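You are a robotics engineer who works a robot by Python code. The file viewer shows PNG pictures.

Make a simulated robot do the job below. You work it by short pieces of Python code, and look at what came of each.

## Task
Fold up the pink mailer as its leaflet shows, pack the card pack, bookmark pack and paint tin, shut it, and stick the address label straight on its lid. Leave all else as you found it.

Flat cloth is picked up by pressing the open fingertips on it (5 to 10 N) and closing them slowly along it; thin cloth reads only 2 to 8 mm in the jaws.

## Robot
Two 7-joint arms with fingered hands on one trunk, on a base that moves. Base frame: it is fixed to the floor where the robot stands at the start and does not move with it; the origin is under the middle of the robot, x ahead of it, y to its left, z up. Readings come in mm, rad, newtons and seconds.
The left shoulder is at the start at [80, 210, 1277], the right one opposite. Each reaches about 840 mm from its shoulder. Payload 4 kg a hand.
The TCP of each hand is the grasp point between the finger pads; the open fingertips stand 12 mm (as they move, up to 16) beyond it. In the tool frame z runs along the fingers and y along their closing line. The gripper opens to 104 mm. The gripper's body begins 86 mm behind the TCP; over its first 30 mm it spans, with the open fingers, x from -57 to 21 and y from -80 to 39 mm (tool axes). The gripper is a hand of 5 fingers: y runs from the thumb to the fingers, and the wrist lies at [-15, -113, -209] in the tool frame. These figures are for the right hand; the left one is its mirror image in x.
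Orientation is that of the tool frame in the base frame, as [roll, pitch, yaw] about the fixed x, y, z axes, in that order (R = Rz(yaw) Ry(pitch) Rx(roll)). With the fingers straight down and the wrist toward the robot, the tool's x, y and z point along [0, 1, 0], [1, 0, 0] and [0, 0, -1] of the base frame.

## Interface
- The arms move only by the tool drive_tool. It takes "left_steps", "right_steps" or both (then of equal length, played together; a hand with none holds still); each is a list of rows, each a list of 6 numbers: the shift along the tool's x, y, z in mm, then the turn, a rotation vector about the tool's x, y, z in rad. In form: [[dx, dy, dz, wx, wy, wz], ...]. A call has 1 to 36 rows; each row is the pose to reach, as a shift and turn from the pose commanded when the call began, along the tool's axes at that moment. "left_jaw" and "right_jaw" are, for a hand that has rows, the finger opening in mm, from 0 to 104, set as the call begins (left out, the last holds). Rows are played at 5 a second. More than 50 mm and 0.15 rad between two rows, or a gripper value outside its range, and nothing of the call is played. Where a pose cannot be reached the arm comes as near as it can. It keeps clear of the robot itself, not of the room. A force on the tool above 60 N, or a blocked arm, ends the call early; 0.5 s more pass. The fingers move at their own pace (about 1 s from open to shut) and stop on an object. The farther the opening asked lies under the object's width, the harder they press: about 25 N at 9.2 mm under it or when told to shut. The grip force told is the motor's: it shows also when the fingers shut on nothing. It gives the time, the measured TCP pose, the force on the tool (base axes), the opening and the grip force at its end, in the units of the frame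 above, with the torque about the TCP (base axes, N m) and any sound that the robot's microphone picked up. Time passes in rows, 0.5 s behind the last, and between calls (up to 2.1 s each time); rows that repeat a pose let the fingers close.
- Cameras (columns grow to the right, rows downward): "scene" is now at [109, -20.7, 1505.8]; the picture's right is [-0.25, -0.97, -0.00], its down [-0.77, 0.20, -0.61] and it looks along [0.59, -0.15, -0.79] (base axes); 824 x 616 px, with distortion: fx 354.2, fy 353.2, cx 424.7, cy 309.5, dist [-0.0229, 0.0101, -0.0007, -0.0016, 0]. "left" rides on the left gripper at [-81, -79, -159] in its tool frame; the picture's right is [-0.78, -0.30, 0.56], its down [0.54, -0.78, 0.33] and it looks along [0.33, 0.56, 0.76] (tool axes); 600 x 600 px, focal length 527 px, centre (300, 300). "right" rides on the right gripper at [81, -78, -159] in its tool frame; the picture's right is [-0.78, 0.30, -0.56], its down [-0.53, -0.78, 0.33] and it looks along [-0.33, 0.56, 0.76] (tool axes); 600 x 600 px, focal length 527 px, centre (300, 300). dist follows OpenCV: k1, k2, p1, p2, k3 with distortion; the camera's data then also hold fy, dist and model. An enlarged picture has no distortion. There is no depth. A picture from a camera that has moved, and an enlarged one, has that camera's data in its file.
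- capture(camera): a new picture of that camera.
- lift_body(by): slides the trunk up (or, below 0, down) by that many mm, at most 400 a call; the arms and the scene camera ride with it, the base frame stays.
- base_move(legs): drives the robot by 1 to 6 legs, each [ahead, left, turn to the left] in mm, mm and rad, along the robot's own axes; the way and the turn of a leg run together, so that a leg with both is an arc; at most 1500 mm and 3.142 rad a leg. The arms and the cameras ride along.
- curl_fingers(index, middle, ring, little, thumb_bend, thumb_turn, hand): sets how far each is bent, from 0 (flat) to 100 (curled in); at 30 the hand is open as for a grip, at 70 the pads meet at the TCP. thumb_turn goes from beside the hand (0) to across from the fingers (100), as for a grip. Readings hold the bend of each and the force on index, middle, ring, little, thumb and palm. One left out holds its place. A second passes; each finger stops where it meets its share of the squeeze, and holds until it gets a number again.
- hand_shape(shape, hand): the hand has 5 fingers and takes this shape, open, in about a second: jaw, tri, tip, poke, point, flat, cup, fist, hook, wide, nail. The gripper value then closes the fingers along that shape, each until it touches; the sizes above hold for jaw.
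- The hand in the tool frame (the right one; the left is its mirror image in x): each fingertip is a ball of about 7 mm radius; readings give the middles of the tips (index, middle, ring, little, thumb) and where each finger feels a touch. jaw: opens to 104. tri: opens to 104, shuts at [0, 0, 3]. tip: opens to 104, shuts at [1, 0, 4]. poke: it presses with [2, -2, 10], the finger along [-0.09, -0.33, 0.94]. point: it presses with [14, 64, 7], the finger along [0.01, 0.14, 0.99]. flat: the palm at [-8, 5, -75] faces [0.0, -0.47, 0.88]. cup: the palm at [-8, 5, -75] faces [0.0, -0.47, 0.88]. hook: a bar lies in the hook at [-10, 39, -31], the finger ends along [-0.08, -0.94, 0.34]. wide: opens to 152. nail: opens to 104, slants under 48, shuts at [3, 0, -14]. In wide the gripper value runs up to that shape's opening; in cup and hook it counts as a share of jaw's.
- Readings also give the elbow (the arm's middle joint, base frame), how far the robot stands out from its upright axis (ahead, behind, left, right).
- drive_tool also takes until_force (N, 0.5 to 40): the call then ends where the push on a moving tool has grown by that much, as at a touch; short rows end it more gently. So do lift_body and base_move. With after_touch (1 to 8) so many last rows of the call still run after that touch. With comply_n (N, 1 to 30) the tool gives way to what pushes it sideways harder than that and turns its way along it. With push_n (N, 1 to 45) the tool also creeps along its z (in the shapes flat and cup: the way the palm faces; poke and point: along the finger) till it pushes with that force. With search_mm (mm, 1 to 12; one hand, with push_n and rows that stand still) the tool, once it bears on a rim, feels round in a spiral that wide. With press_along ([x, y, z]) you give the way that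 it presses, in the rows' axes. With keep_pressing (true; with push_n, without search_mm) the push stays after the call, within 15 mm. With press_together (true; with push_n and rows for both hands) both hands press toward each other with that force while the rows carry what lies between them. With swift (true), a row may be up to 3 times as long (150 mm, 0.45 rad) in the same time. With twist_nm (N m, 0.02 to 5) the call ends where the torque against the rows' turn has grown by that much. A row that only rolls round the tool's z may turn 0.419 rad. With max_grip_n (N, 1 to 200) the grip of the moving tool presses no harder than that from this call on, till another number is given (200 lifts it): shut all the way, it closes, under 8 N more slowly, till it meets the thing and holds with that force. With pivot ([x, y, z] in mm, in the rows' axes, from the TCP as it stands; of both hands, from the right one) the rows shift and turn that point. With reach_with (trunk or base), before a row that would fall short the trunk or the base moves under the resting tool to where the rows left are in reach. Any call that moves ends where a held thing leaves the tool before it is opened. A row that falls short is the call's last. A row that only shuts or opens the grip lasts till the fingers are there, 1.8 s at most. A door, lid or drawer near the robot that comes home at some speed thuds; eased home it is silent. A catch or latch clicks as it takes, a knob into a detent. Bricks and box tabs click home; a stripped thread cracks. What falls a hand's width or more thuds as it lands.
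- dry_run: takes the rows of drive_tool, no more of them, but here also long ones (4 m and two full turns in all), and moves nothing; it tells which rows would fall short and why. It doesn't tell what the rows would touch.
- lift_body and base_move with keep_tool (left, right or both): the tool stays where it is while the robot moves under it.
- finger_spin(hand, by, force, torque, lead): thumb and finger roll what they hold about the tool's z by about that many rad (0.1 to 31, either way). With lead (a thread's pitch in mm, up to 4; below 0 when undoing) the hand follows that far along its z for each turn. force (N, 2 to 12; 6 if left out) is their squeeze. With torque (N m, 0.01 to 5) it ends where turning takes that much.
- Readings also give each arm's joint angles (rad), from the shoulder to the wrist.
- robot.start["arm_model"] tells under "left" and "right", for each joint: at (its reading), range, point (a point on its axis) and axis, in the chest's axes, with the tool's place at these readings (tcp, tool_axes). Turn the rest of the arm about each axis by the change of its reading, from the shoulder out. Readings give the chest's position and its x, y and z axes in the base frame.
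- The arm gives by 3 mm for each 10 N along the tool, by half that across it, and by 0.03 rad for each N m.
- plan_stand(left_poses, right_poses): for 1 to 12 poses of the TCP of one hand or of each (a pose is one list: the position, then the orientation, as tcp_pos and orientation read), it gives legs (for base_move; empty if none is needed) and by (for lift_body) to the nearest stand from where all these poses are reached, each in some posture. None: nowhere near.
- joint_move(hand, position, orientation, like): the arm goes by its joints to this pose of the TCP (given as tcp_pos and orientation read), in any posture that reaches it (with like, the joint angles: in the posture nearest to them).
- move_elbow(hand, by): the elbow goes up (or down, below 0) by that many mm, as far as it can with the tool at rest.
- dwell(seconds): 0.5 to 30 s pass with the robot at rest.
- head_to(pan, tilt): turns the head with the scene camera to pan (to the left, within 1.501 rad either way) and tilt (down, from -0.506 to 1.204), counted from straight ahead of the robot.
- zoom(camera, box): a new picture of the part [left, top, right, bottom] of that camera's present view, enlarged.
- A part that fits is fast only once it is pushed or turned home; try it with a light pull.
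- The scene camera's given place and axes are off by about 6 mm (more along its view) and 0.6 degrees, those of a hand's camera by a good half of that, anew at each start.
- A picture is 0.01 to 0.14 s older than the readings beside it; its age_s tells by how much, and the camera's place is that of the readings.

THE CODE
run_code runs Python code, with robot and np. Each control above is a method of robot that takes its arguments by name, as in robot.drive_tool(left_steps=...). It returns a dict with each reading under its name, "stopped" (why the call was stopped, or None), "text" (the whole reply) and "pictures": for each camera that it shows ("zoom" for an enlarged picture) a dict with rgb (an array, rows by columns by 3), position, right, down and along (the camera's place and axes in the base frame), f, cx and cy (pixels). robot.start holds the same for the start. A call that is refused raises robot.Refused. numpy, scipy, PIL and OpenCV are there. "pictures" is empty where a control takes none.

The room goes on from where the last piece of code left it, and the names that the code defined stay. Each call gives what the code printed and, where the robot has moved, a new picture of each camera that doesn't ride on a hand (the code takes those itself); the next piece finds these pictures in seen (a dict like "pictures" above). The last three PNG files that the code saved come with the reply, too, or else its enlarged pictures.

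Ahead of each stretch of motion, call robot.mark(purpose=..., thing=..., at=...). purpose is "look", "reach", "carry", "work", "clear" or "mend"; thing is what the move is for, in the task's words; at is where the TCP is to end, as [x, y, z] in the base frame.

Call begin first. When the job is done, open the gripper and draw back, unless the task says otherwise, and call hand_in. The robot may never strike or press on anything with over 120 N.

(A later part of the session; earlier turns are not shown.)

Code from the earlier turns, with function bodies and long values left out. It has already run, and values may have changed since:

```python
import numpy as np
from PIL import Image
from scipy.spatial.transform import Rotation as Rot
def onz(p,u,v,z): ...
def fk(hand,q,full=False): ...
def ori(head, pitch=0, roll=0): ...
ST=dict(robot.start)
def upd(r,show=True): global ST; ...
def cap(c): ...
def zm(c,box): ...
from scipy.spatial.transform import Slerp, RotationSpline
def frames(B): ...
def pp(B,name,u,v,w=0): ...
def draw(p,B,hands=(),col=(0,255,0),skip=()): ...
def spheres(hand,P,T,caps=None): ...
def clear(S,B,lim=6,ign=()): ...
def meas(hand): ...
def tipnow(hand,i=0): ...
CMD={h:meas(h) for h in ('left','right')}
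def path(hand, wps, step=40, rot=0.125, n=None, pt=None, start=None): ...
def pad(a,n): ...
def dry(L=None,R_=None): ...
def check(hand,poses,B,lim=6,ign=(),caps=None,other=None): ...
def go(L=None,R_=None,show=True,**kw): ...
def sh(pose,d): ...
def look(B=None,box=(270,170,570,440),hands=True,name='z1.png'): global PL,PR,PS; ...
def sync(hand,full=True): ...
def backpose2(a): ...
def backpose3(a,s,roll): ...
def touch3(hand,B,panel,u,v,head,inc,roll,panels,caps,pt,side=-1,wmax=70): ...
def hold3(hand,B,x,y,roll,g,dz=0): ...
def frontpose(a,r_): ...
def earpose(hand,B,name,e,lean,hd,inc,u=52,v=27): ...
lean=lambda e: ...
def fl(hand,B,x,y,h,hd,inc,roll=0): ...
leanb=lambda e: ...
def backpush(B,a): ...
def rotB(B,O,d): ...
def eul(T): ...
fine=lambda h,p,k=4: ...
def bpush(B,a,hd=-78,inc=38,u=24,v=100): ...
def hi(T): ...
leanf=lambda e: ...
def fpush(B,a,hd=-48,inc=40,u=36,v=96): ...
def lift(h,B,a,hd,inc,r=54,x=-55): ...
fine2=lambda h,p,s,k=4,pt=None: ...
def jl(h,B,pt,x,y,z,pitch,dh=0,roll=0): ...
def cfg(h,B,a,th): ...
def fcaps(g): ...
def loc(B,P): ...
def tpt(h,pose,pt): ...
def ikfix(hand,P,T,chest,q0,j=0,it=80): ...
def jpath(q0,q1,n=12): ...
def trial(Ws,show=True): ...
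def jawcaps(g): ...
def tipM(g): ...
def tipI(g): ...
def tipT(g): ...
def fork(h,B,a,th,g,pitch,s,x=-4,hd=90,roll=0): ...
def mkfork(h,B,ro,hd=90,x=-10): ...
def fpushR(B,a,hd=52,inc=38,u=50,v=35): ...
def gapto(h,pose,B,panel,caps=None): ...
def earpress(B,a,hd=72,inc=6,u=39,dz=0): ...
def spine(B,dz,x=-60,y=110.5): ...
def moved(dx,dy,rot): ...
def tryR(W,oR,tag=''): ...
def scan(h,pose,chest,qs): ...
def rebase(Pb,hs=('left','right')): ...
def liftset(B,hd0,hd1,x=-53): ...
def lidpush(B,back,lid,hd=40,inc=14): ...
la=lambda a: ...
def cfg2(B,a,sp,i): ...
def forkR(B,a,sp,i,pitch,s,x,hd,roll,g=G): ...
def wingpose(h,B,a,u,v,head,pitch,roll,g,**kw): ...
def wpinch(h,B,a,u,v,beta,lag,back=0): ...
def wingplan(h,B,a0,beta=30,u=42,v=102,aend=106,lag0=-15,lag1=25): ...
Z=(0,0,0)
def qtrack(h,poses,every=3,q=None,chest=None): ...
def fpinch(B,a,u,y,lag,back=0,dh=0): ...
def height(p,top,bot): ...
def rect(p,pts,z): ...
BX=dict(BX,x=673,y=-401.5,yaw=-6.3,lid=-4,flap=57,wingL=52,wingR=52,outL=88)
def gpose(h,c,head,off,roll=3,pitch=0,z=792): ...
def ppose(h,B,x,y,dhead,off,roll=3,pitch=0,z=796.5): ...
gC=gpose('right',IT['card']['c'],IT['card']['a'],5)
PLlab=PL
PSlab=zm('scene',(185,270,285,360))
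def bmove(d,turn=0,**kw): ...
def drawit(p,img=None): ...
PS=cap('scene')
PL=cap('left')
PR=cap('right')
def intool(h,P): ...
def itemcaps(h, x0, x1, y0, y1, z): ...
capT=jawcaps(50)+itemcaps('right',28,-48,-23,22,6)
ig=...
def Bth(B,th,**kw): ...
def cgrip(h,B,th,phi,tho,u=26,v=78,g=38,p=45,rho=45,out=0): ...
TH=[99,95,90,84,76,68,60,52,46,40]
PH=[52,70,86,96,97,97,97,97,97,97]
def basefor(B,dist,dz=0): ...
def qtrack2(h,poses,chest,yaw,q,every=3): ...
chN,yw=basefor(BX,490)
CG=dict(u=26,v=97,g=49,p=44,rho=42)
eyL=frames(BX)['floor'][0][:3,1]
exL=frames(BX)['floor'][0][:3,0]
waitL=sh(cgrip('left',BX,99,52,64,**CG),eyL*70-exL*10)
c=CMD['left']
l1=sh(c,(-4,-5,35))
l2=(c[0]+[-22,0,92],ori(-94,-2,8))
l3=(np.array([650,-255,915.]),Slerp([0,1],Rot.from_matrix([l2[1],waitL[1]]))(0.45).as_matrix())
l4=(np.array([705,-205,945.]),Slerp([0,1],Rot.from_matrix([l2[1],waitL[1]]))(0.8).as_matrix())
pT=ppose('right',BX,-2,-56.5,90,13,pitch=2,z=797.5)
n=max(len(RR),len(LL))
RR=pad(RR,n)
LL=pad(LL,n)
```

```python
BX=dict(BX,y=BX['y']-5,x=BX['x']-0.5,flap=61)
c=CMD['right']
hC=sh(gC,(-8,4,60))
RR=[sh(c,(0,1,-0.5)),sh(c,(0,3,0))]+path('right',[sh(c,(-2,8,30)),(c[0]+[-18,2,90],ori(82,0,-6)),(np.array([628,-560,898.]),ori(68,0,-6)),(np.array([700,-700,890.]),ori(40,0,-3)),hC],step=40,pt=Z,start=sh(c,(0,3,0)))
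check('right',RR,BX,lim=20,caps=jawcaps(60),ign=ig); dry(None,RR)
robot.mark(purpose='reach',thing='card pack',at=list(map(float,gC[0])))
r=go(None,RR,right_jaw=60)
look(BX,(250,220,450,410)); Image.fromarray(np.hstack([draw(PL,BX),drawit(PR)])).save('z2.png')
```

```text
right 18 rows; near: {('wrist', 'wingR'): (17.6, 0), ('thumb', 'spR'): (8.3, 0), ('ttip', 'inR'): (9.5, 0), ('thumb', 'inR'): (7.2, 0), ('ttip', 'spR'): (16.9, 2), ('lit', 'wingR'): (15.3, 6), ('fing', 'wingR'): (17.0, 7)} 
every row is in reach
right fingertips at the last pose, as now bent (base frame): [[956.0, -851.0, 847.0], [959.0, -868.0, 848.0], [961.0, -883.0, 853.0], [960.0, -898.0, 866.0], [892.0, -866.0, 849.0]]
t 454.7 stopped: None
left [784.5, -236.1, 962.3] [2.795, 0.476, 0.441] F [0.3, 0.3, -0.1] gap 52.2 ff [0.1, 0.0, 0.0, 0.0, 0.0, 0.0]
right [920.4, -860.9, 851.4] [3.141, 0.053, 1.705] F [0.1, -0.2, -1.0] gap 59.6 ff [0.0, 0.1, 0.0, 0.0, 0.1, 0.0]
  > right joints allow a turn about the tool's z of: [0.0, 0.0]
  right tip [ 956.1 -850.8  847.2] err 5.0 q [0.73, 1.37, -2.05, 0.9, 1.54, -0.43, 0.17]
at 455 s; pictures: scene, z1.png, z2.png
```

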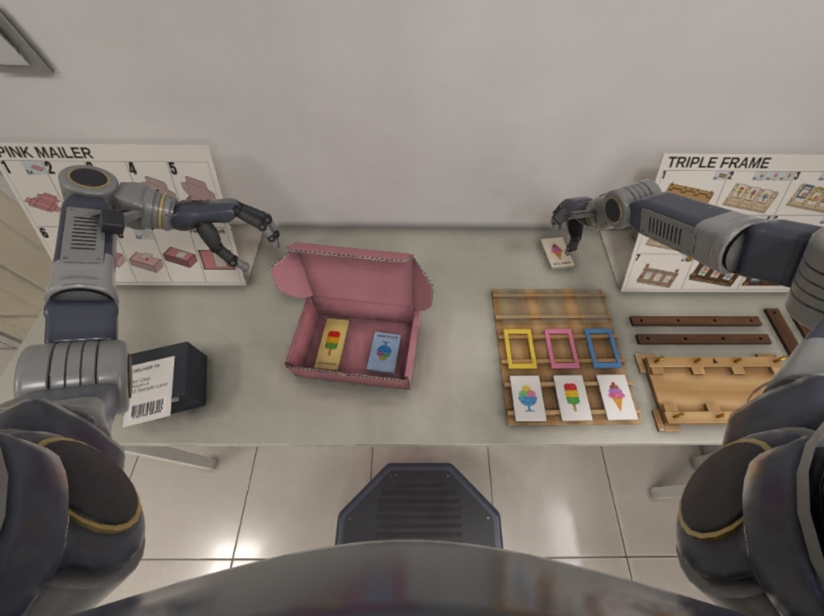

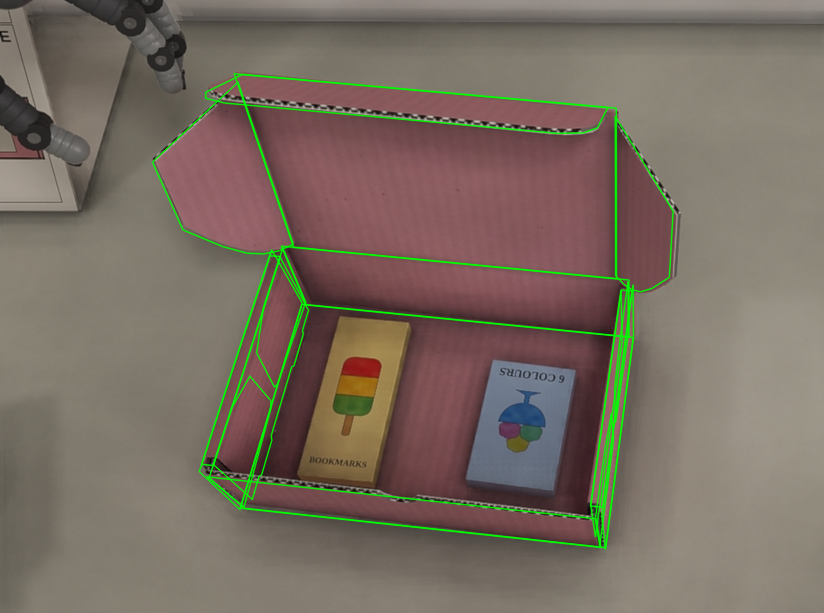

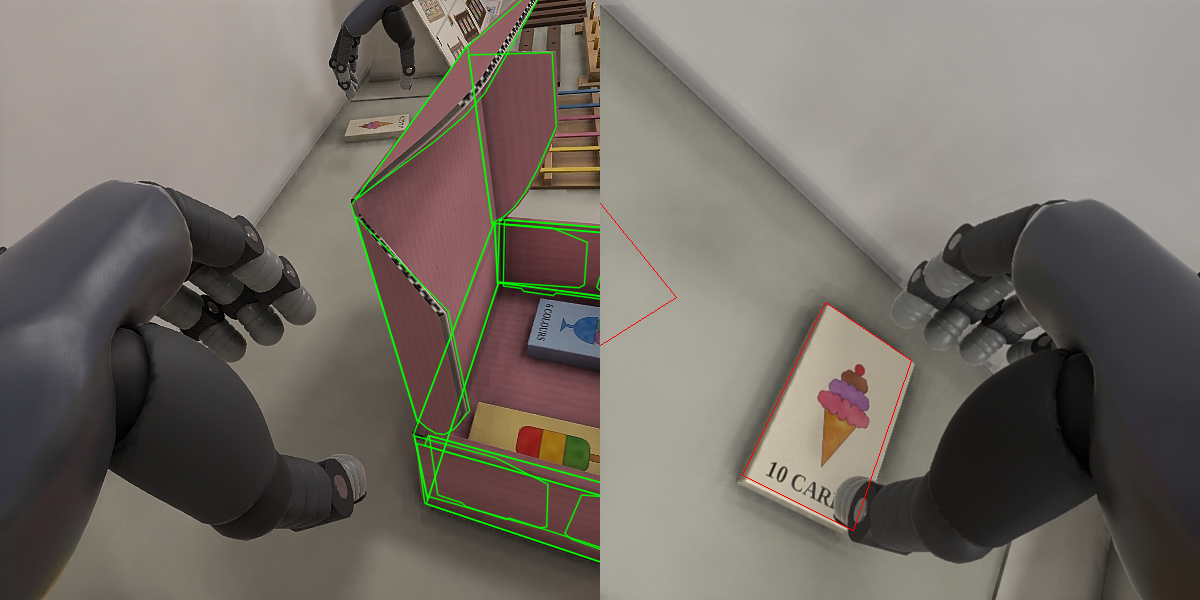

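```python
print('bm',[np.round(loc(BX,onz(PS,*q,793.3)),1)[:2].tolist() for q in ((340,317),(410,322),(374,481),(298,474))])
print('tin',[np.round(loc(BX,onz(PS,*q,797.3)),1)[:2].tolist() for q in ((492,360),(576,369),(554,489),(467,480))])
print('card',[np.round(onz(PR,*q,792),1)[:2].tolist() for q in ((228,304),(313,362),(142,480))])
gC=gpose('right',(933.5,-870),7.7,5,z=792.5)
RR=path('right',[sh(gC,(0,0,40)),sh(gC,(1,0,15))],n=4,pt=Z)
r=go(None,RR,right_jaw=104)
print([np.round(tipnow('right',i),1) for i in (0,1,2,4)])
PR=cap('right'); Image.fromarray(drawit(PR)).save('z2.png')
```

```text
bm [[61.9, 83.5], [63.5, 35.4], [-50.7, 33.6], [-51.4, 82.2]]
tin [[39.4, -25.8], [39.0, -82.1], [-44.8, -80.2], [-45.0, -25.2]]
card [[974.4, -837.5], [982.1, -893.9], [884.5, -848.7]]
t 456.0 stopped: None
left [784.4, -236.2, 962.3] [2.795, 0.476, 0.441] F [0.5, -0.8, 0.2] gap 52.2 ff [0.0, 0.1, 0.0, 0.0, 0.0, 0.0]
right [932.2, -865.4, 806.1] [-3.141, 0.052, 1.706] F [-0.5, 0.7, -0.1] gap 96.5 ff [0.0, 0.1, 0.0, 0.0, 0.0, 0.1]
  > right joints allow a turn about the tool's z of: [0.0, 0.0]
  right tip [ 988.9 -851.6  803.1] err 2.2 q [0.64, 1.22, -1.95, 0.67, 1.62, -0.42, -0.07]
[array([ 988.9, -851.6,  803.1]), array([ 992.7, -868.8,  802.4]), array([ 995. , -884. ,  807.5]), array([ 873.8, -873.6,  804.4])]
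at 456 s; pictures: scene, z2.png
```

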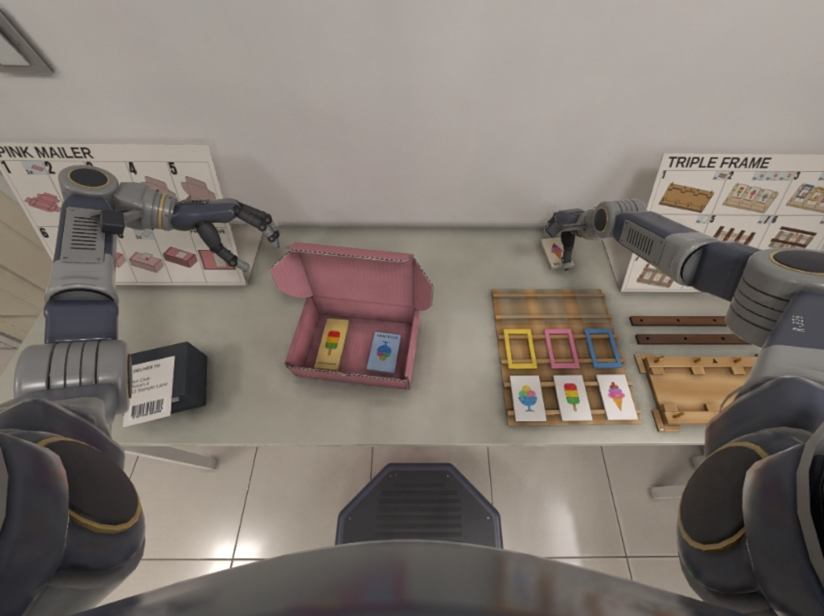

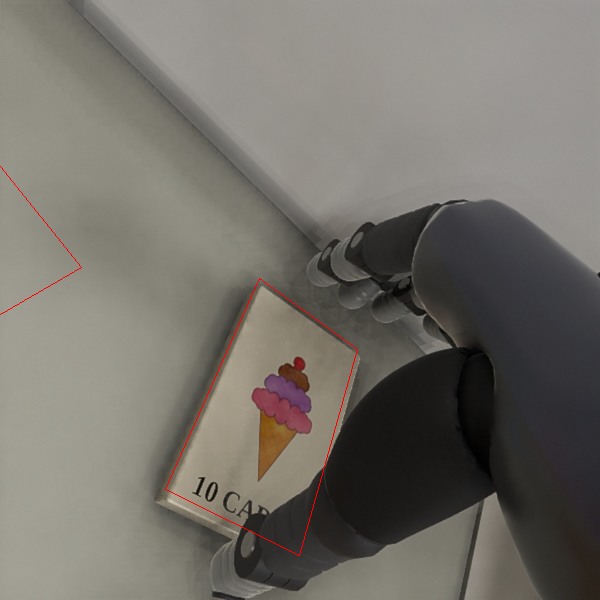

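```python
c=CMD['right']
r=go(None,[sh(c,(0,0,-8)),sh(c,(0,0,-15))])
if not r['stopped'] and abs(ST['right_contact_force'][2])<8:
    r=go(None,[sh(CMD['right'],(0,0,-0.3))]*5,right_jaw=0,max_grip_n=12)
print([np.round(tipnow('right',i),1) for i in (0,1,2,4)],ST['right_grasp_force'])
PR=cap('right'); Image.fromarray(drawit(PR)).save('z2.png')
```

```text
t 459.7 stopped: None
left [784.5, -236.1, 962.3] [2.795, 0.476, 0.441] F [-0.1, 0.3, 0.3] gap 52.2 ff [0.1, 0.0, 0.0, 0.1, 0.1, 0.0]
right [934.0, -866.1, 792.1] [-3.141, 0.054, 1.706] F [-0.3, 0.5, -0.6] gap 96.5 ff [0.1, 0.1, 0.0, 0.0, 0.0, 0.0]
  > right joints allow a turn about the tool's z of: [0.0, 0.0]
  right tip [ 990.7 -852.3  789.1] err 1.1 q [0.61, 1.19, -1.94, 0.61, 1.67, -0.4, -0.13]
t 461.6 stopped: None
left [784.5, -236.1, 962.3] [2.795, 0.476, 0.441] F [1.0, 0.0, 0.0] gap 52.2 ff [0.0, 0.0, 0.1, 0.0, 0.0, 0.0]
right [933.0, -865.1, 792.6] [-3.141, 0.054, 1.706] F [0.4, 0.9, -0.2] gap 82.8 ff [7.8, 3.5, 1.5, 0.0, 13.3, 0.1]
  > left_mean force: [0.04, 0.14, 0.15]
  > right_mean force: [0.02, -0.08, -0.25]
  > right_touch: [[6.7, 45.3, 2.4], [-11.9, 44.9, 4.1], [-27.3, 45.0, 2.2], -, [0.0, -43.8, 0.6]]
  > right joints allow a turn about the tool's z of: [0.0, 0.0]
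  right tip [ 981.3 -852.7  787.4] err 0.9 q [0.62, 1.19, -1.94, 0.61, 1.66, -0.4, -0.12]
[array([ 981.3, -852.7,  787.4]), array([ 984.9, -869.2,  789.2]), array([ 986.6, -885.5,  794. ]), array([ 884.4, -871.7,  789.7])] 12.3
at 462 s; pictures: scene, z2.png
```

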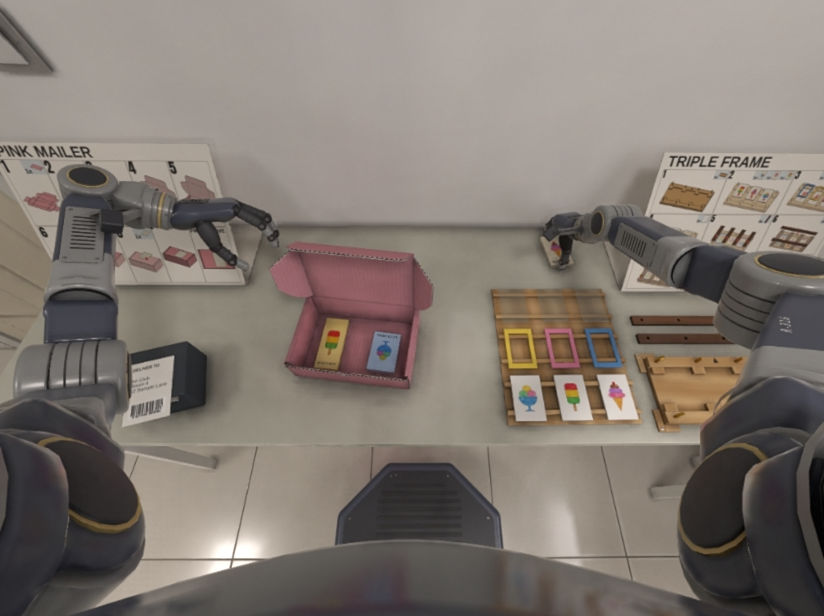

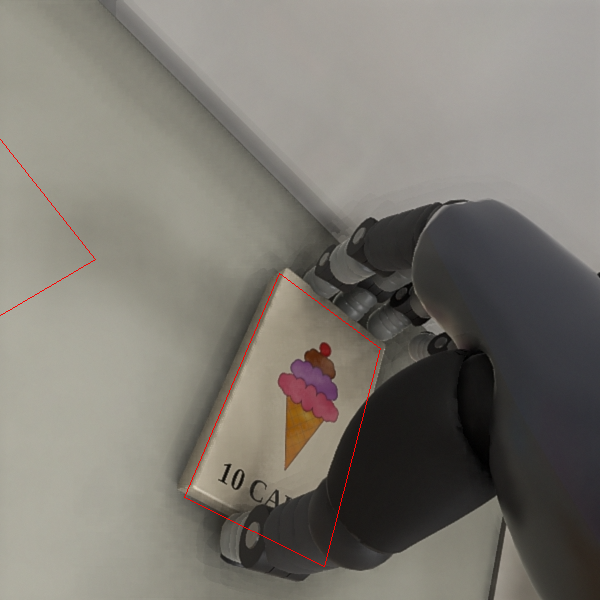

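```python
print([intool('right',onz(PR,*q,792)) for q in ((287,269),(385,349),(186,488))])
capC=jawcaps(88)+itemcaps('right',19,-29,-40,41,6)
def cpose(y,z,roll,x=-2): # card centre at local (x,y); z = TCP height
    T=ori(BX['yaw'],0,roll); P=pp(BX,'floor',x,y,0); P[2]=z-6
    return P-T@np.array([-5,0.7,6]),T
print(np.round(cpose(4,796,-3)[0]),np.round(ori(0,0,-3)[:,0],2),np.round(ori(0,0,6)[:,0],2))
c=CMD['right']
aC=cpose(12,812,6)
RR=path('right',[sh(c,(-3,0,25)),(np.array([850,-800,872.]),ori(15,0,-3)),(np.array([680,-665,893.]),ori(32,0,-3)),(np.array([622,-545,895.]),ori(28,0,-3)),(np.array([632,-440,893.]),ori(8,0,0)),cpose(10,875,4,-8),cpose(12,835,6),aC],step=38,pt=Z)
check('right',RR,BX,lim=18,caps=capC,ign=ig); dry(None,RR); qtrack('right',RR,3)
```

```text
[array([21. , 49.1, -0.6]), array([-36.4,  46.3,   2.5]), array([ 24.1, -41.7,  -0.7])]
[ 671. -397.  796.] [ 0.   1.  -0.1] [0.  1.  0.1]
right 20 rows; near: {('fing', 'wingR'): (6.8, 12), ('tip', 'wingR'): (13.9, 12), ('lit', 'wingR'): (11.6, 13), ('ttip', 'front'): (13.1, 19), ('thumb', 'front'): (15.5, 19), ('fing', 'back'): (15.1, 19)} 
every row is in reach
right fingertips at the last pose, as now bent (base frame): [[722.0, -389.0, 809.0], [721.0, -406.0, 807.0], [718.0, -423.0, 809.0], [710.0, -437.0, 821.0], [623.0, -384.0, 809.0]]
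0 [ 0.7  1.2 -1.8  0.8  1.4 -0.5 -0. ] e 0 0.00 m 0.73 elbow [ 544. -935. 1154.] wrist [ 816. -884. 1035.]
3 [ 1.   1.1 -1.6  1.4  0.9 -0.8  0.2] e 0 0.00 m 0.87 elbow [ 473. -969. 1119.] wrist [ 737. -831. 1083.]
6 [ 1.2  0.9 -1.7  1.8  0.7 -1.   0.2] e 0 0.00 m 0.67 elbow [ 411. -961. 1070.] wrist [ 651. -782. 1097.]
9 [ 1.3  0.8 -1.9  2.   0.5 -1.1  0.3] e 0 0.00 m 0.53 elbow [ 389. -946. 1048.] wrist [ 579. -720. 1103.]
12 [ 0.9  0.6 -1.9  2.1  0.1 -1.4  0.7] e 0 0.00 m 0.48 elbow [ 429. -881. 1009.] wrist [ 525. -613. 1105.]
15 [-0.1  0.4 -1.1  1.8 -0.2 -1.6  1.1] e 0 0.00 m 0.38 elbow [ 463. -747.  983.] wrist [ 521. -478. 1102.]
18 [-0.4  0.5 -0.9  1.4 -0.2 -1.5  1.4] e 0 0.00 m 0.49 elbow [ 480. -696.  994.] wrist [ 554. -412. 1058.]
19 [-0.4  0.5 -0.9  1.3 -0.3 -1.4  1.4] e 0 0.00 m 0.61 elbow [ 467. -700.  987.] wrist [ 555. -414. 1019.]
at 462 s; pictures: scene
```

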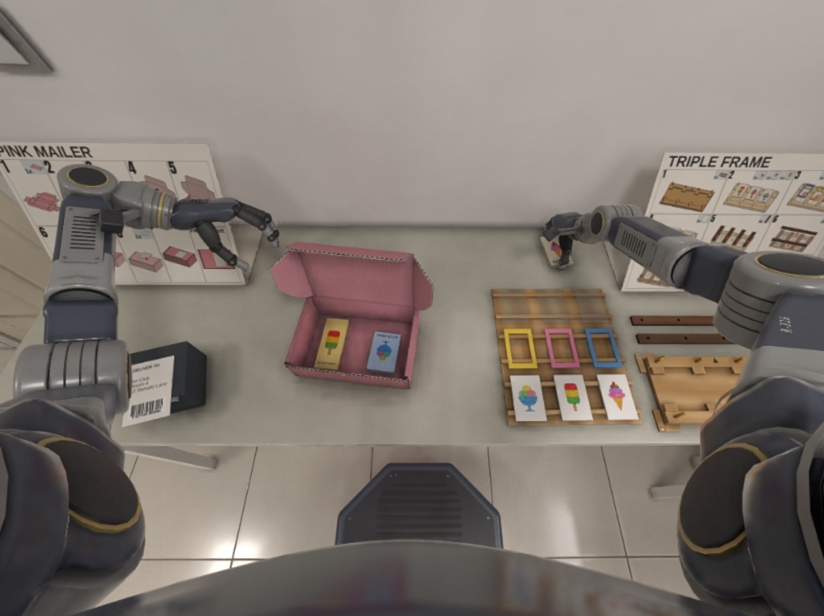

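```python
def cpose(y,z,roll,x=-2):
    T=ori(BX['yaw'],0,roll); P=pp(BX,'floor',x,y,0); P[2]=z-6
    return P-T@np.array([-6.5,1.5,6]),T
aC=cpose(10,812,6)
RR=path('right',[sh(c,(-3,0,25)),(np.array([850,-800,872.]),ori(15,0,-3)),(np.array([670,-668,893.]),ori(34,0,-3)),(np.array([610,-550,895.]),ori(30,0,-3)),(np.array([622,-440,893.]),ori(10,0,0)),cpose(10,875,4,-8),cpose(10,835,6),aC],step=38,pt=Z)
check('right',RR,BX,lim=18,caps=capC,ign=ig)
robot.mark(purpose='carry',thing='card pack',at=list(map(float,cpose(3,796,-3)[0])))
r=go(None,RR)
look(BX,(250,220,450,410))
```

```text
right 21 rows; near: {('lit', 'wingR'): (17.4, 13), ('ttip', 'front'): (12.3, 20), ('thumb', 'front'): (14.8, 20), ('fing', 'back'): (15.9, 20)} 
t 466.9 stopped: None
left [785.3, -235.4, 962.5] [2.795, 0.478, 0.44] F [0.6, 0.3, -0.6] gap 52.2 ff [0.1, 0.1, 0.1, 0.0, 0.0, 0.1]
right [669.3, -387.8, 810.4] [-3.142, -0.101, 1.459] F [-0.3, 0.0, -0.7] gap 82.4 ff [7.7, 3.2, 1.7, 0.0, 12.4, 0.0]
  > right_touch: [[6.0, 46.3, 2.5], [-10.8, 45.1, 4.6], [-27.1, 46.1, 3.3], -, [-0.2, -44.0, 0.9]]
  > right joints allow a turn about the tool's z of: [1.571, -1.571]
  right tip [ 719.2 -386.8  806.3] err 3.7 q [-0.22, 0.75, -1.44, 1.29, 0.09, -1.42, 1.74]
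at 467 s; pictures: scene, z1.png, z2.png
```

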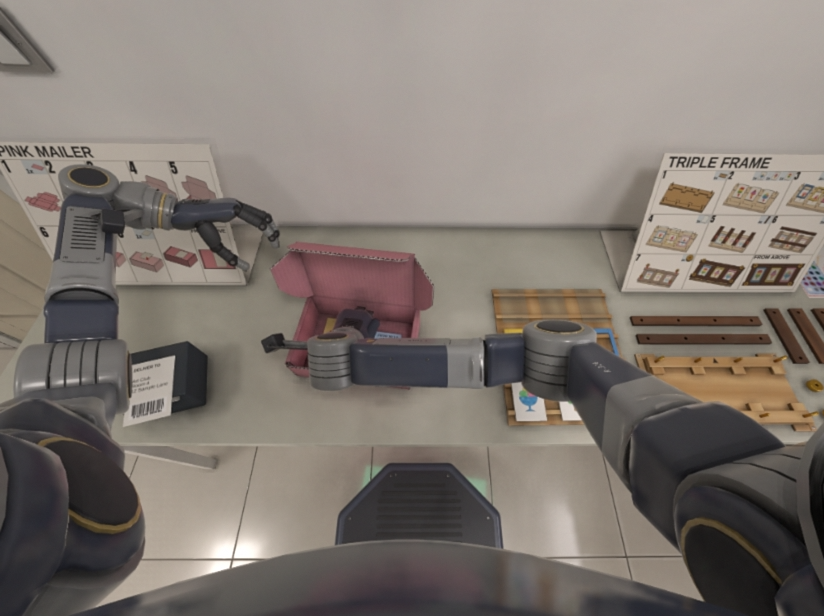

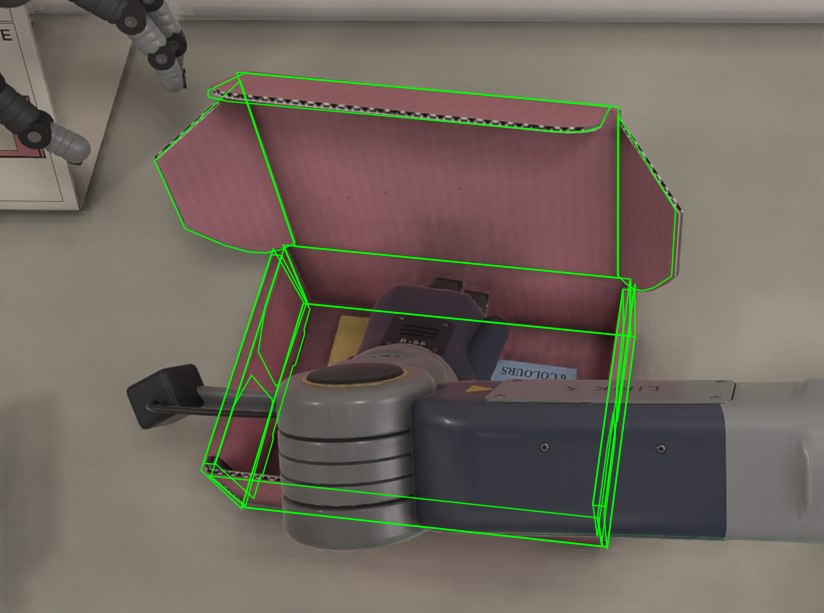

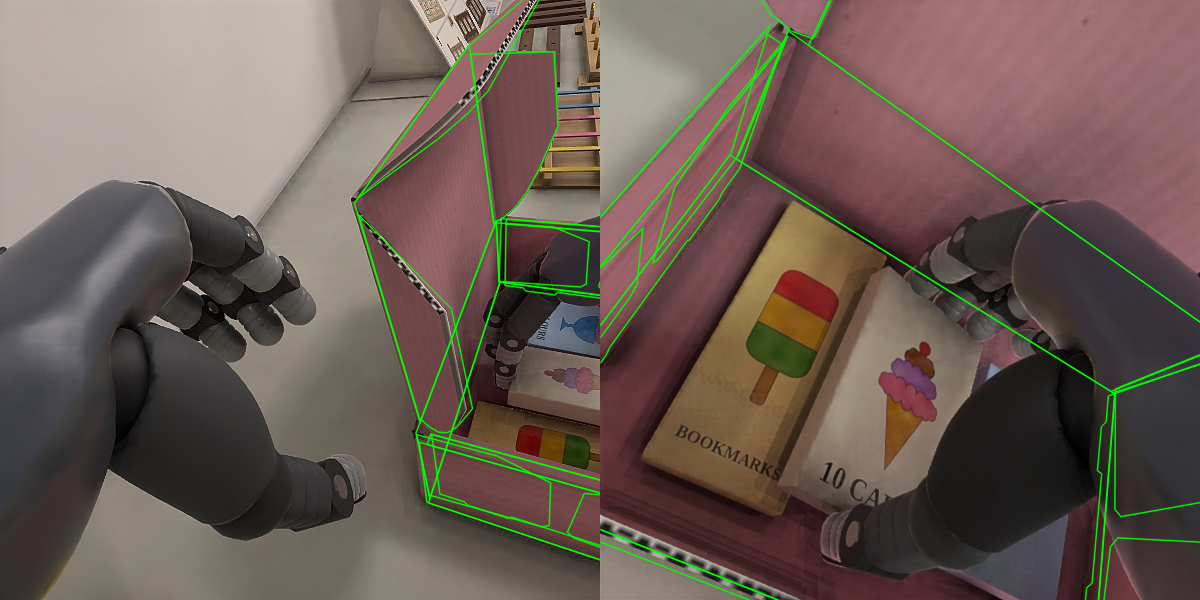

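```python
print(meas('right')[0]-CMD['right'][0])
RR=[cpose(9,805,6),cpose(6,803,6),cpose(0,803,6),cpose(-1,801,4),cpose(0.5,798.5,0),cpose(1,796.8,-3)]
r=go(None,RR)
look(BX,(250,220,450,410))
```

```text
[-1.5  2.6 -2.2]
t 469.1 stopped: None
left [785.2, -235.3, 962.4] [2.795, 0.478, 0.44] F [0.4, 0.4, -0.2] gap 52.2 ff [0.0, 0.0, 0.1, 0.1, 0.1, 0.0]
right [671.8, -397.1, 795.6] [3.14, 0.056, 1.462] F [0.3, 1.0, 1.2] gap 83.1 ff [7.5, 3.3, 1.8, 0.0, 12.3, 0.1]
  > right_touch: [[6.7, 45.9, 1.8], [-11.0, 46.6, 3.7], [-27.2, 46.7, 1.8], -, [0.6, -43.8, 1.4]]
  > right joints allow a turn about the tool's z of: [1.222, -1.396]
  right tip [ 721.6 -396.7  790.5] err 2.5 q [-0.34, 0.78, -1.41, 1.16, 0.14, -1.49, 1.67]
at 469 s; pictures: scene, z1.png, z2.png
```

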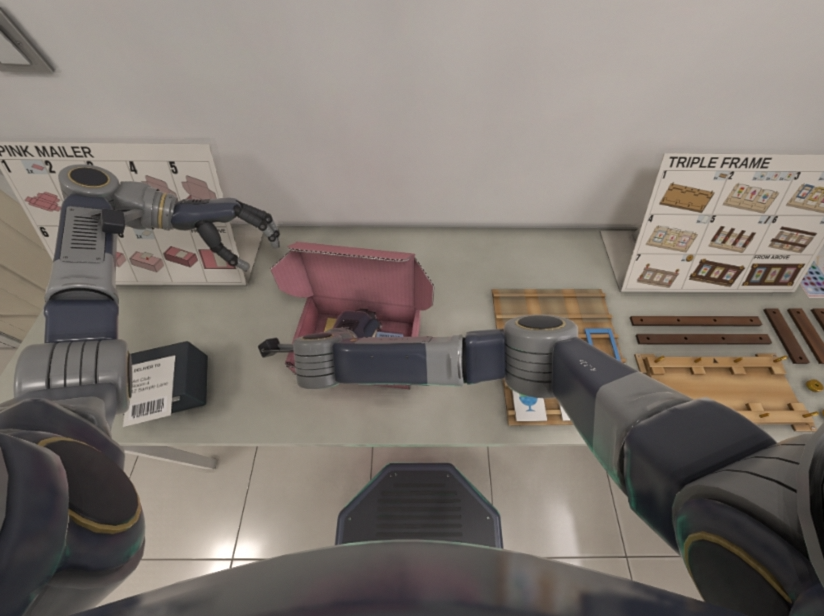

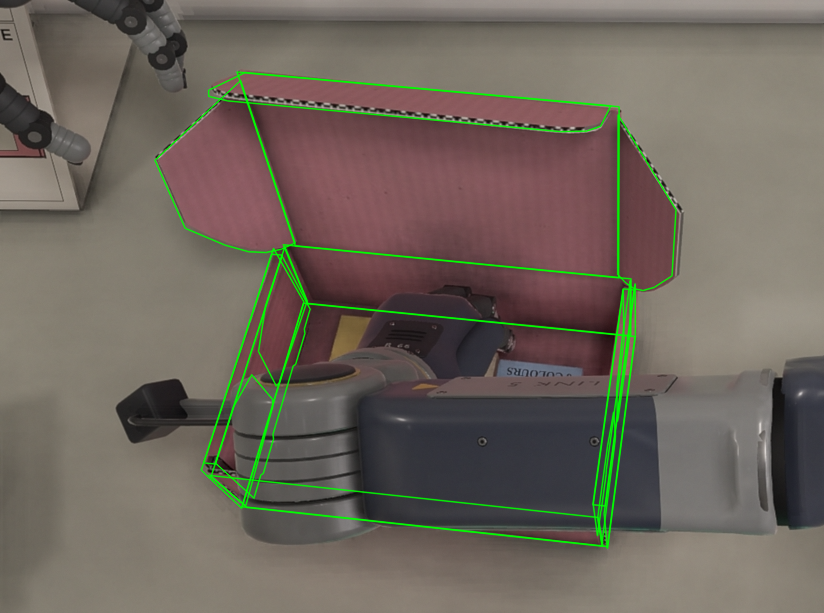

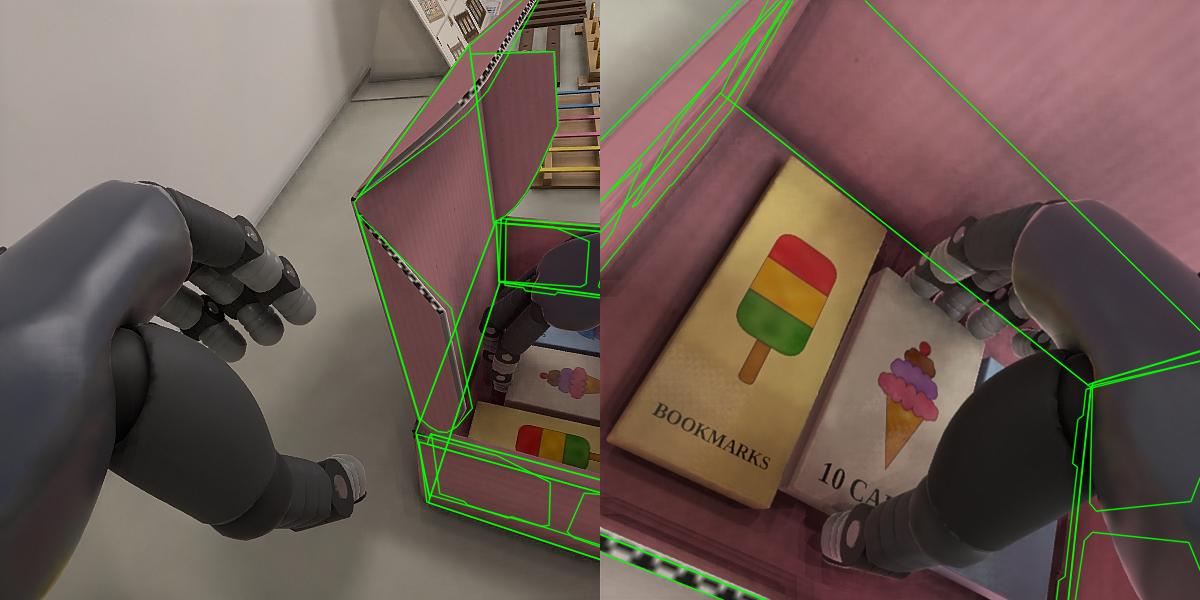

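```python
c=CMD['right']
waitR=sh(cgrip('right',BX,99,52,64,**CG),-eyL*70-exL*10)
slp=Slerp([0,1],Rot.from_matrix([ori(10,0,0),waitR[1]]))
RR=[c,c]+path('right',[sh(c,(0,0,35)),(c[0]+[-12,0,86],ori(-4,0,0)),(np.array([618,-450,900.]),slp(0.05).as_matrix()),(np.array([612,-550,912.]),slp(0.4).as_matrix()),(np.array([665,-608,938.]),slp(0.75).as_matrix()),waitR],step=36,pt=Z)
check('right',RR,BX,lim=18,caps=jawcaps(95),ign=ig); dry(None,RR)
robot.mark(purpose='reach',thing='lid of the pink mailer',at=list(map(float,waitR[0])))
r=go(None,RR,right_jaw=95)
look(BX,(250,220,450,410))
```

```text
right 15 rows; near: {('ttip', 'front'): (7.7, 0), ('thumb', 'front'): (11.4, 0), ('tip', 'back'): (15.4, 0), ('fing', 'back'): (12.1, 0), ('fing', 'lid'): (15.4, 2), ('lit', 'wingR'): (14.6, 8), ('tip', 'wingR'): (11.9, 11), ('fing', 'wingR'): (13.2, 11)} 
every row is in reach
right fingertips at the last pose, as now bent (base frame): [[774.0, -553.0, 976.0], [786.0, -563.0, 968.0], [798.0, -574.0, 963.0], [806.0, -592.0, 966.0], [709.0, -621.0, 944.0]]
t 473.6 stopped: None
left [785.0, -235.9, 962.5] [2.795, 0.476, 0.441] F [0.1, -0.1, 0.0] gap 52.2 ff [0.1, 0.0, 0.0, 0.0, 0.1, 0.0]
right [743.1, -591.2, 961.9] [2.795, -0.475, 2.482] F [-0.5, 0.1, 0.2] gap 93.7 ff [0.1, 0.1, 0.0, 0.0, 0.0, 0.0]
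  > right joints allow a turn about the tool's z of: [3.491, -4.014]
  right tip [ 775.  -550.1  977.4] err 0.7 q [0.69, 1.7, -2.38, 1.57, 0.72, 0.47, 1.3]
at 474 s; pictures: scene, z1.png, z2.png
```

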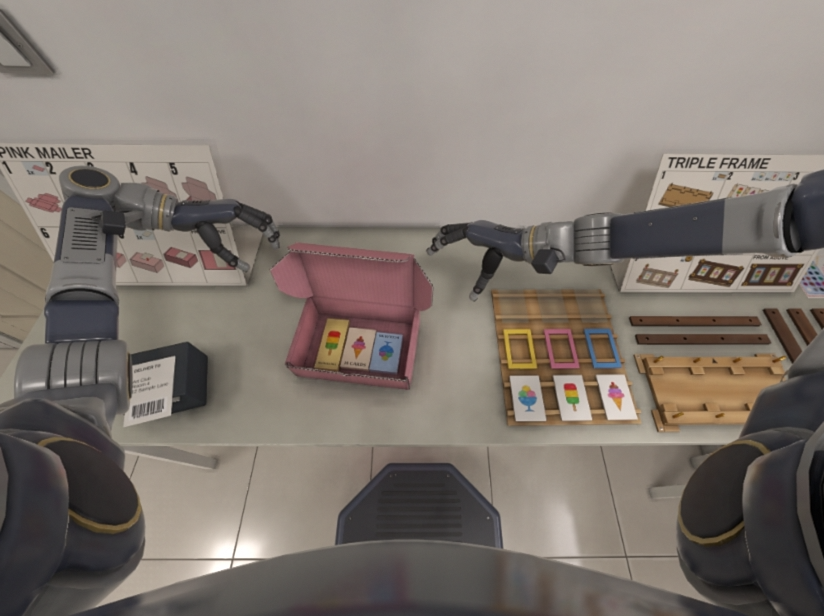

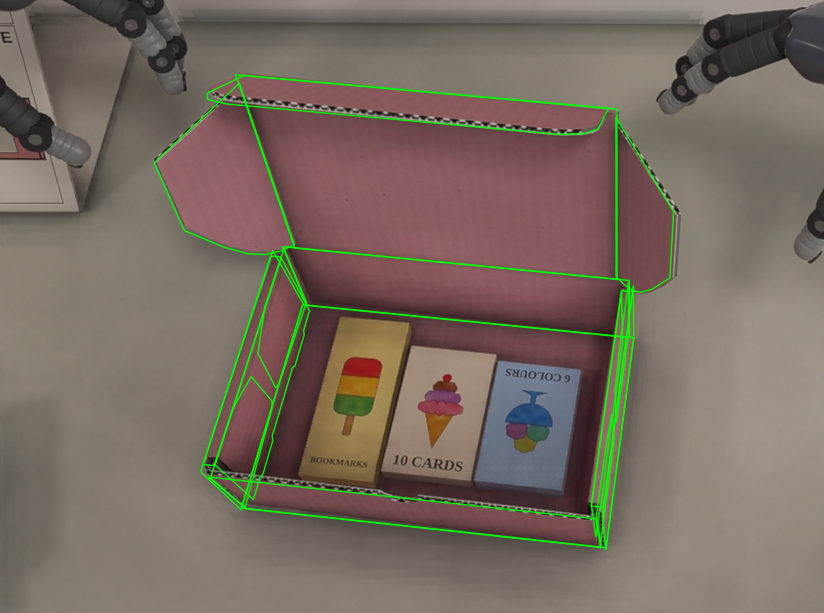

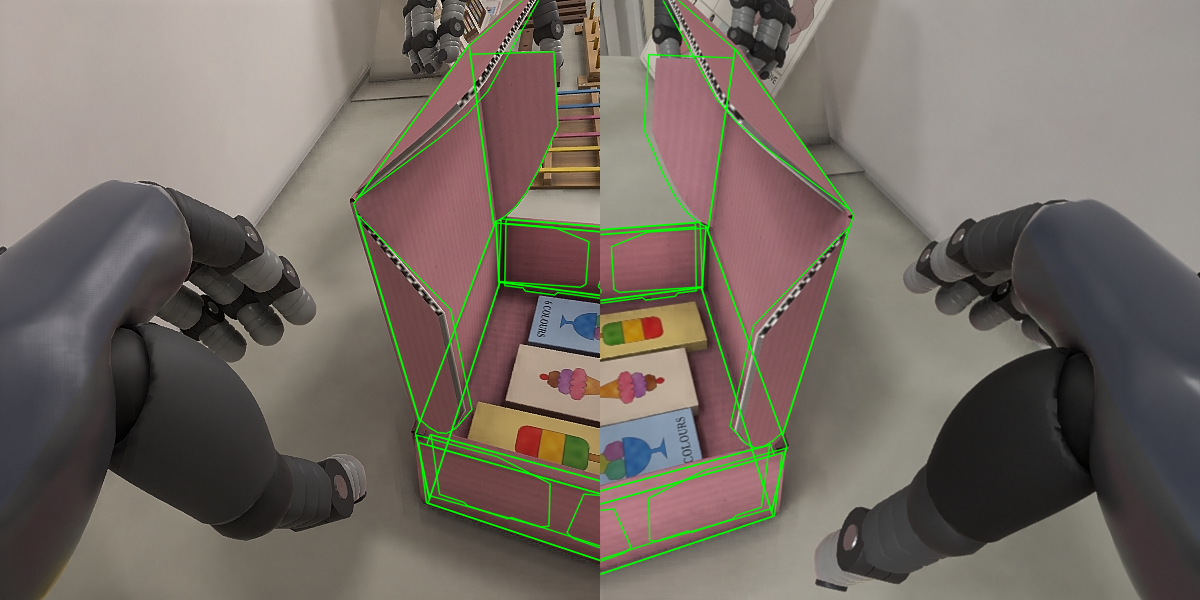

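```python
def chestT():
    return np.array(ST['chest position'],float),np.array(ST['chest axes'],float).T
print(ST['chest axes'])
ch,Rc=chestT(); q0=np.array(ST['right_joint angles'])
def fkw(h,q): P,T=fk(h,q); return ch+Rc@P,Rc@T
print(np.round(fkw('right',q0)[0]),np.round(meas('right')[0]))
P,T=meas('right'); Pc,Tc=Rc.T@(P-ch),Rc.T@T
q=q0.copy()
for q2 in np.arange(1.7,0.5,-0.1):
    q[1]=q2; q,e=ikfix('right',Pc,Tc,[0,0,0],q,j=1); print(np.round(q,2),round(e,1),np.round(fk('right',q,True)[2][3]))
for q2 in (1.2,1.0,0.8):
    q1,e=ikfix('right',Pc,Tc,[0,0,0],[1.0,q2,-1.5,1.57,1.6,-0.8,-0.3],j=1)
    ps=[fkw('right',q0+(q1-q0)*t) for t in np.linspace(0,1,12)]
    print(np.round(q1,2),round(e,1),[np.round(p[0]-ps[0][0]).tolist() for p in ps[2::3]]); check('right',ps,BX,lim=50,caps=jawcaps(95))
```

```text
[[1.0, -0.0041, -0.0028], [0.0041, 1.0, -0.0004], [0.0028, 0.0004, 1.0]]
[ 742. -592.  962.] [ 743. -591.  962.]
[ 0.7  1.7 -2.4  1.6  0.7  0.5  1.3] 0.0 [ 298. -406.   54.]
[ 0.8  1.6 -2.2  1.6  0.3  0.4  1.6] 0.0 [ 280. -430.   22.]
[ 0.8  1.5 -2.1  1.6 -0.1  0.4  1.9] 0.0 [ 264. -445.  -10.]
[ 0.9  1.4 -2.   1.6 -0.5  0.4  2.2] 0.0 [ 248. -453.  -42.]
[ 0.9  1.3 -1.9  1.6 -0.8  0.5  2.4] 0.0 [ 233. -455.  -73.]
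[ 1.   1.2 -1.8  1.6 -1.   0.6  2.5] 0.0 [ 220. -453. -103.]
[ 1.   1.1 -1.7  1.6 -1.1  0.7  2.6] 0.0 [ 207. -445. -132.]
[ 1.   1.  -1.6  1.6 -1.3  0.7  2.7] 0.0 [ 196. -434. -160.]
[ 1.   0.9 -1.5  1.6 -1.4  0.8  2.7] 0.0 [ 186. -418. -186.]
[ 1.   0.8 -1.4  1.6 -1.5  0.9  2.7] 0.0 [ 177. -399. -210.]
[ 1.   0.7 -1.3  1.6 -1.6  1.   2.7] 0.0 [ 170. -375. -232.]
[ 0.9  0.6 -1.1  1.6 -1.7  1.1  2.7] 0.0 [ 164. -348. -252.]
[ 1.   1.2 -1.8  1.6  2.2 -0.6 -0.6] 0.0 [[44.0, -6.0, -3.0], [67.0, -28.0, -23.0], [42.0, -27.0, -34.0], [1.0, 0.0, -0.0]]
right 12 rows; near: {('tip', 'lid'): (25.3, 0), ('fing', 'lid'): (30.9, 0), ('tip', 'flap'): (31.6, 0), ('fing', 'flap'): (34.9, 0), ('tip', 'wingR'): (25.3, 0), ('fing', 'wingR'): (32.1, 0)} 
[ 1.   1.  -1.6  1.6  1.9 -0.7 -0.5] 0.0 [[43.0, 1.0, -6.0], [66.0, -14.0, -24.0], [43.0, -15.0, -32.0], [1.0, 0.0, -0.0]]
right 12 rows; near: {('tip', 'lid'): (25.3, 0), ('fing', 'lid'): (30.9, 0), ('tip', 'flap'): (31.6, 0), ('fing', 'flap'): (34.9, 0), ('tip', 'wingR'): (25.3, 0), ('fing', 'wingR'): (32.1, 0)} 
[ 1.   0.8 -1.4  1.6  1.6 -0.9 -0.4] 0.0 [[43.0, 12.0, -6.0], [68.0, 5.0, -20.0], [46.0, -1.0, -26.0], [1.0, 0.0, -0.0]]
right 12 rows; near: {('tip', 'lid'): (25.3, 0), ('fing', 'lid'): (30.9, 0), ('tip', 'flap'): (31.6, 0), ('fing', 'flap'): (34.9, 0), ('tip', 'wingR'): (25.3, 0), ('fing', 'wingR'): (32.1, 0)}
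at 474 s; pictures: none, as the robot has not moved
```

```python
q1,e=ikfix('right',Pc,Tc,[0,0,0],[1.0,0.9,-1.5,1.57,1.7,-0.8,-0.4],j=1)
robot.mark(purpose='reach',thing='lid of the pink mailer',at=list(map(float,waitR[0])))
r=upd(robot.joint_move(hand='right',position=list(map(float,P)),orientation=list(map(float,ST['right_orientation'])),like=list(map(float,q1))))
print(ST['right_joint angles'])
chN,yw=basefor(BX,495); print(chN,yw)
qtrack2('left',[waitL]*3,chN,yw,ST['left_joint angles']); qtrack2('right',[waitR]*3,chN,yw,ST['right_joint angles'])
```

```text
t 476.1 stopped: None
left [785.4, -234.7, 962.0] [2.795, 0.476, 0.441] F [0.2, -0.2, 0.8] gap 52.2 ff [0.1, 0.1, 0.0, 0.1, 0.0, 0.0]
right [742.5, -591.6, 962.4] [2.792, -0.479, 2.486] F [0.2, 0.9, -1.0] gap 93.7 ff [0.0, 0.0, 0.0, 0.0, 0.0, 0.0]
[1.012, 0.862, -1.484, 1.571, 1.684, -0.883, -0.438]
[ 180.5 -352.2 1259. ] -6.3
0 [ 0.6  0.9 -0.7  0.8  1.6 -1.5 -0.9] e 0 0.00 m 0.55 elbow [ 267.  351. -187.] wrist [ 565.  377. -164.]
2 [ 0.6  1.  -0.7  0.8  1.6 -1.4 -0.9] e 0 0.00 m 0.56 elbow [ 266.  354. -185.] wrist [ 565.  377. -164.]
0 [ 0.7  1.1 -1.1  0.8  1.9 -1.3 -1. ] e 0 0.00 m 0.69 elbow [ 265. -384. -155.] wrist [ 566. -372. -164.]
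2 [ 0.7  1.  -1.   0.8  1.8 -1.4 -0.9] e 0 0.00 m 0.64 elbow [ 265. -373. -168.] wrist [ 566. -372. -164.]
at 476 s; pictures: scene
```

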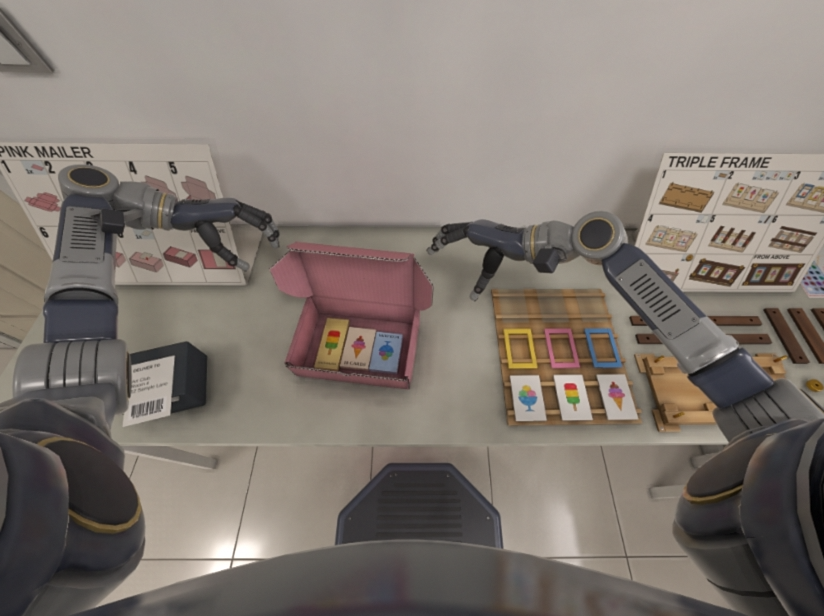

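```python
CMD['right']=meas('right'); sync('right')
Image.fromarray(PSlab['rgb']).save('z1.png')
PLab2=zm('scene',(100,330,220,440)); Image.fromarray(PLab2['rgb']).save('z2.png')
Image.fromarray(PLlab['rgb'][200:600,300:600]).resize((750,1000)).save('z3.png')
```

```text
sync right [ 0.7  0.8 -0.4] 0.005
at 476 s; pictures: scene, z1.png, z2.png, z3.png
```

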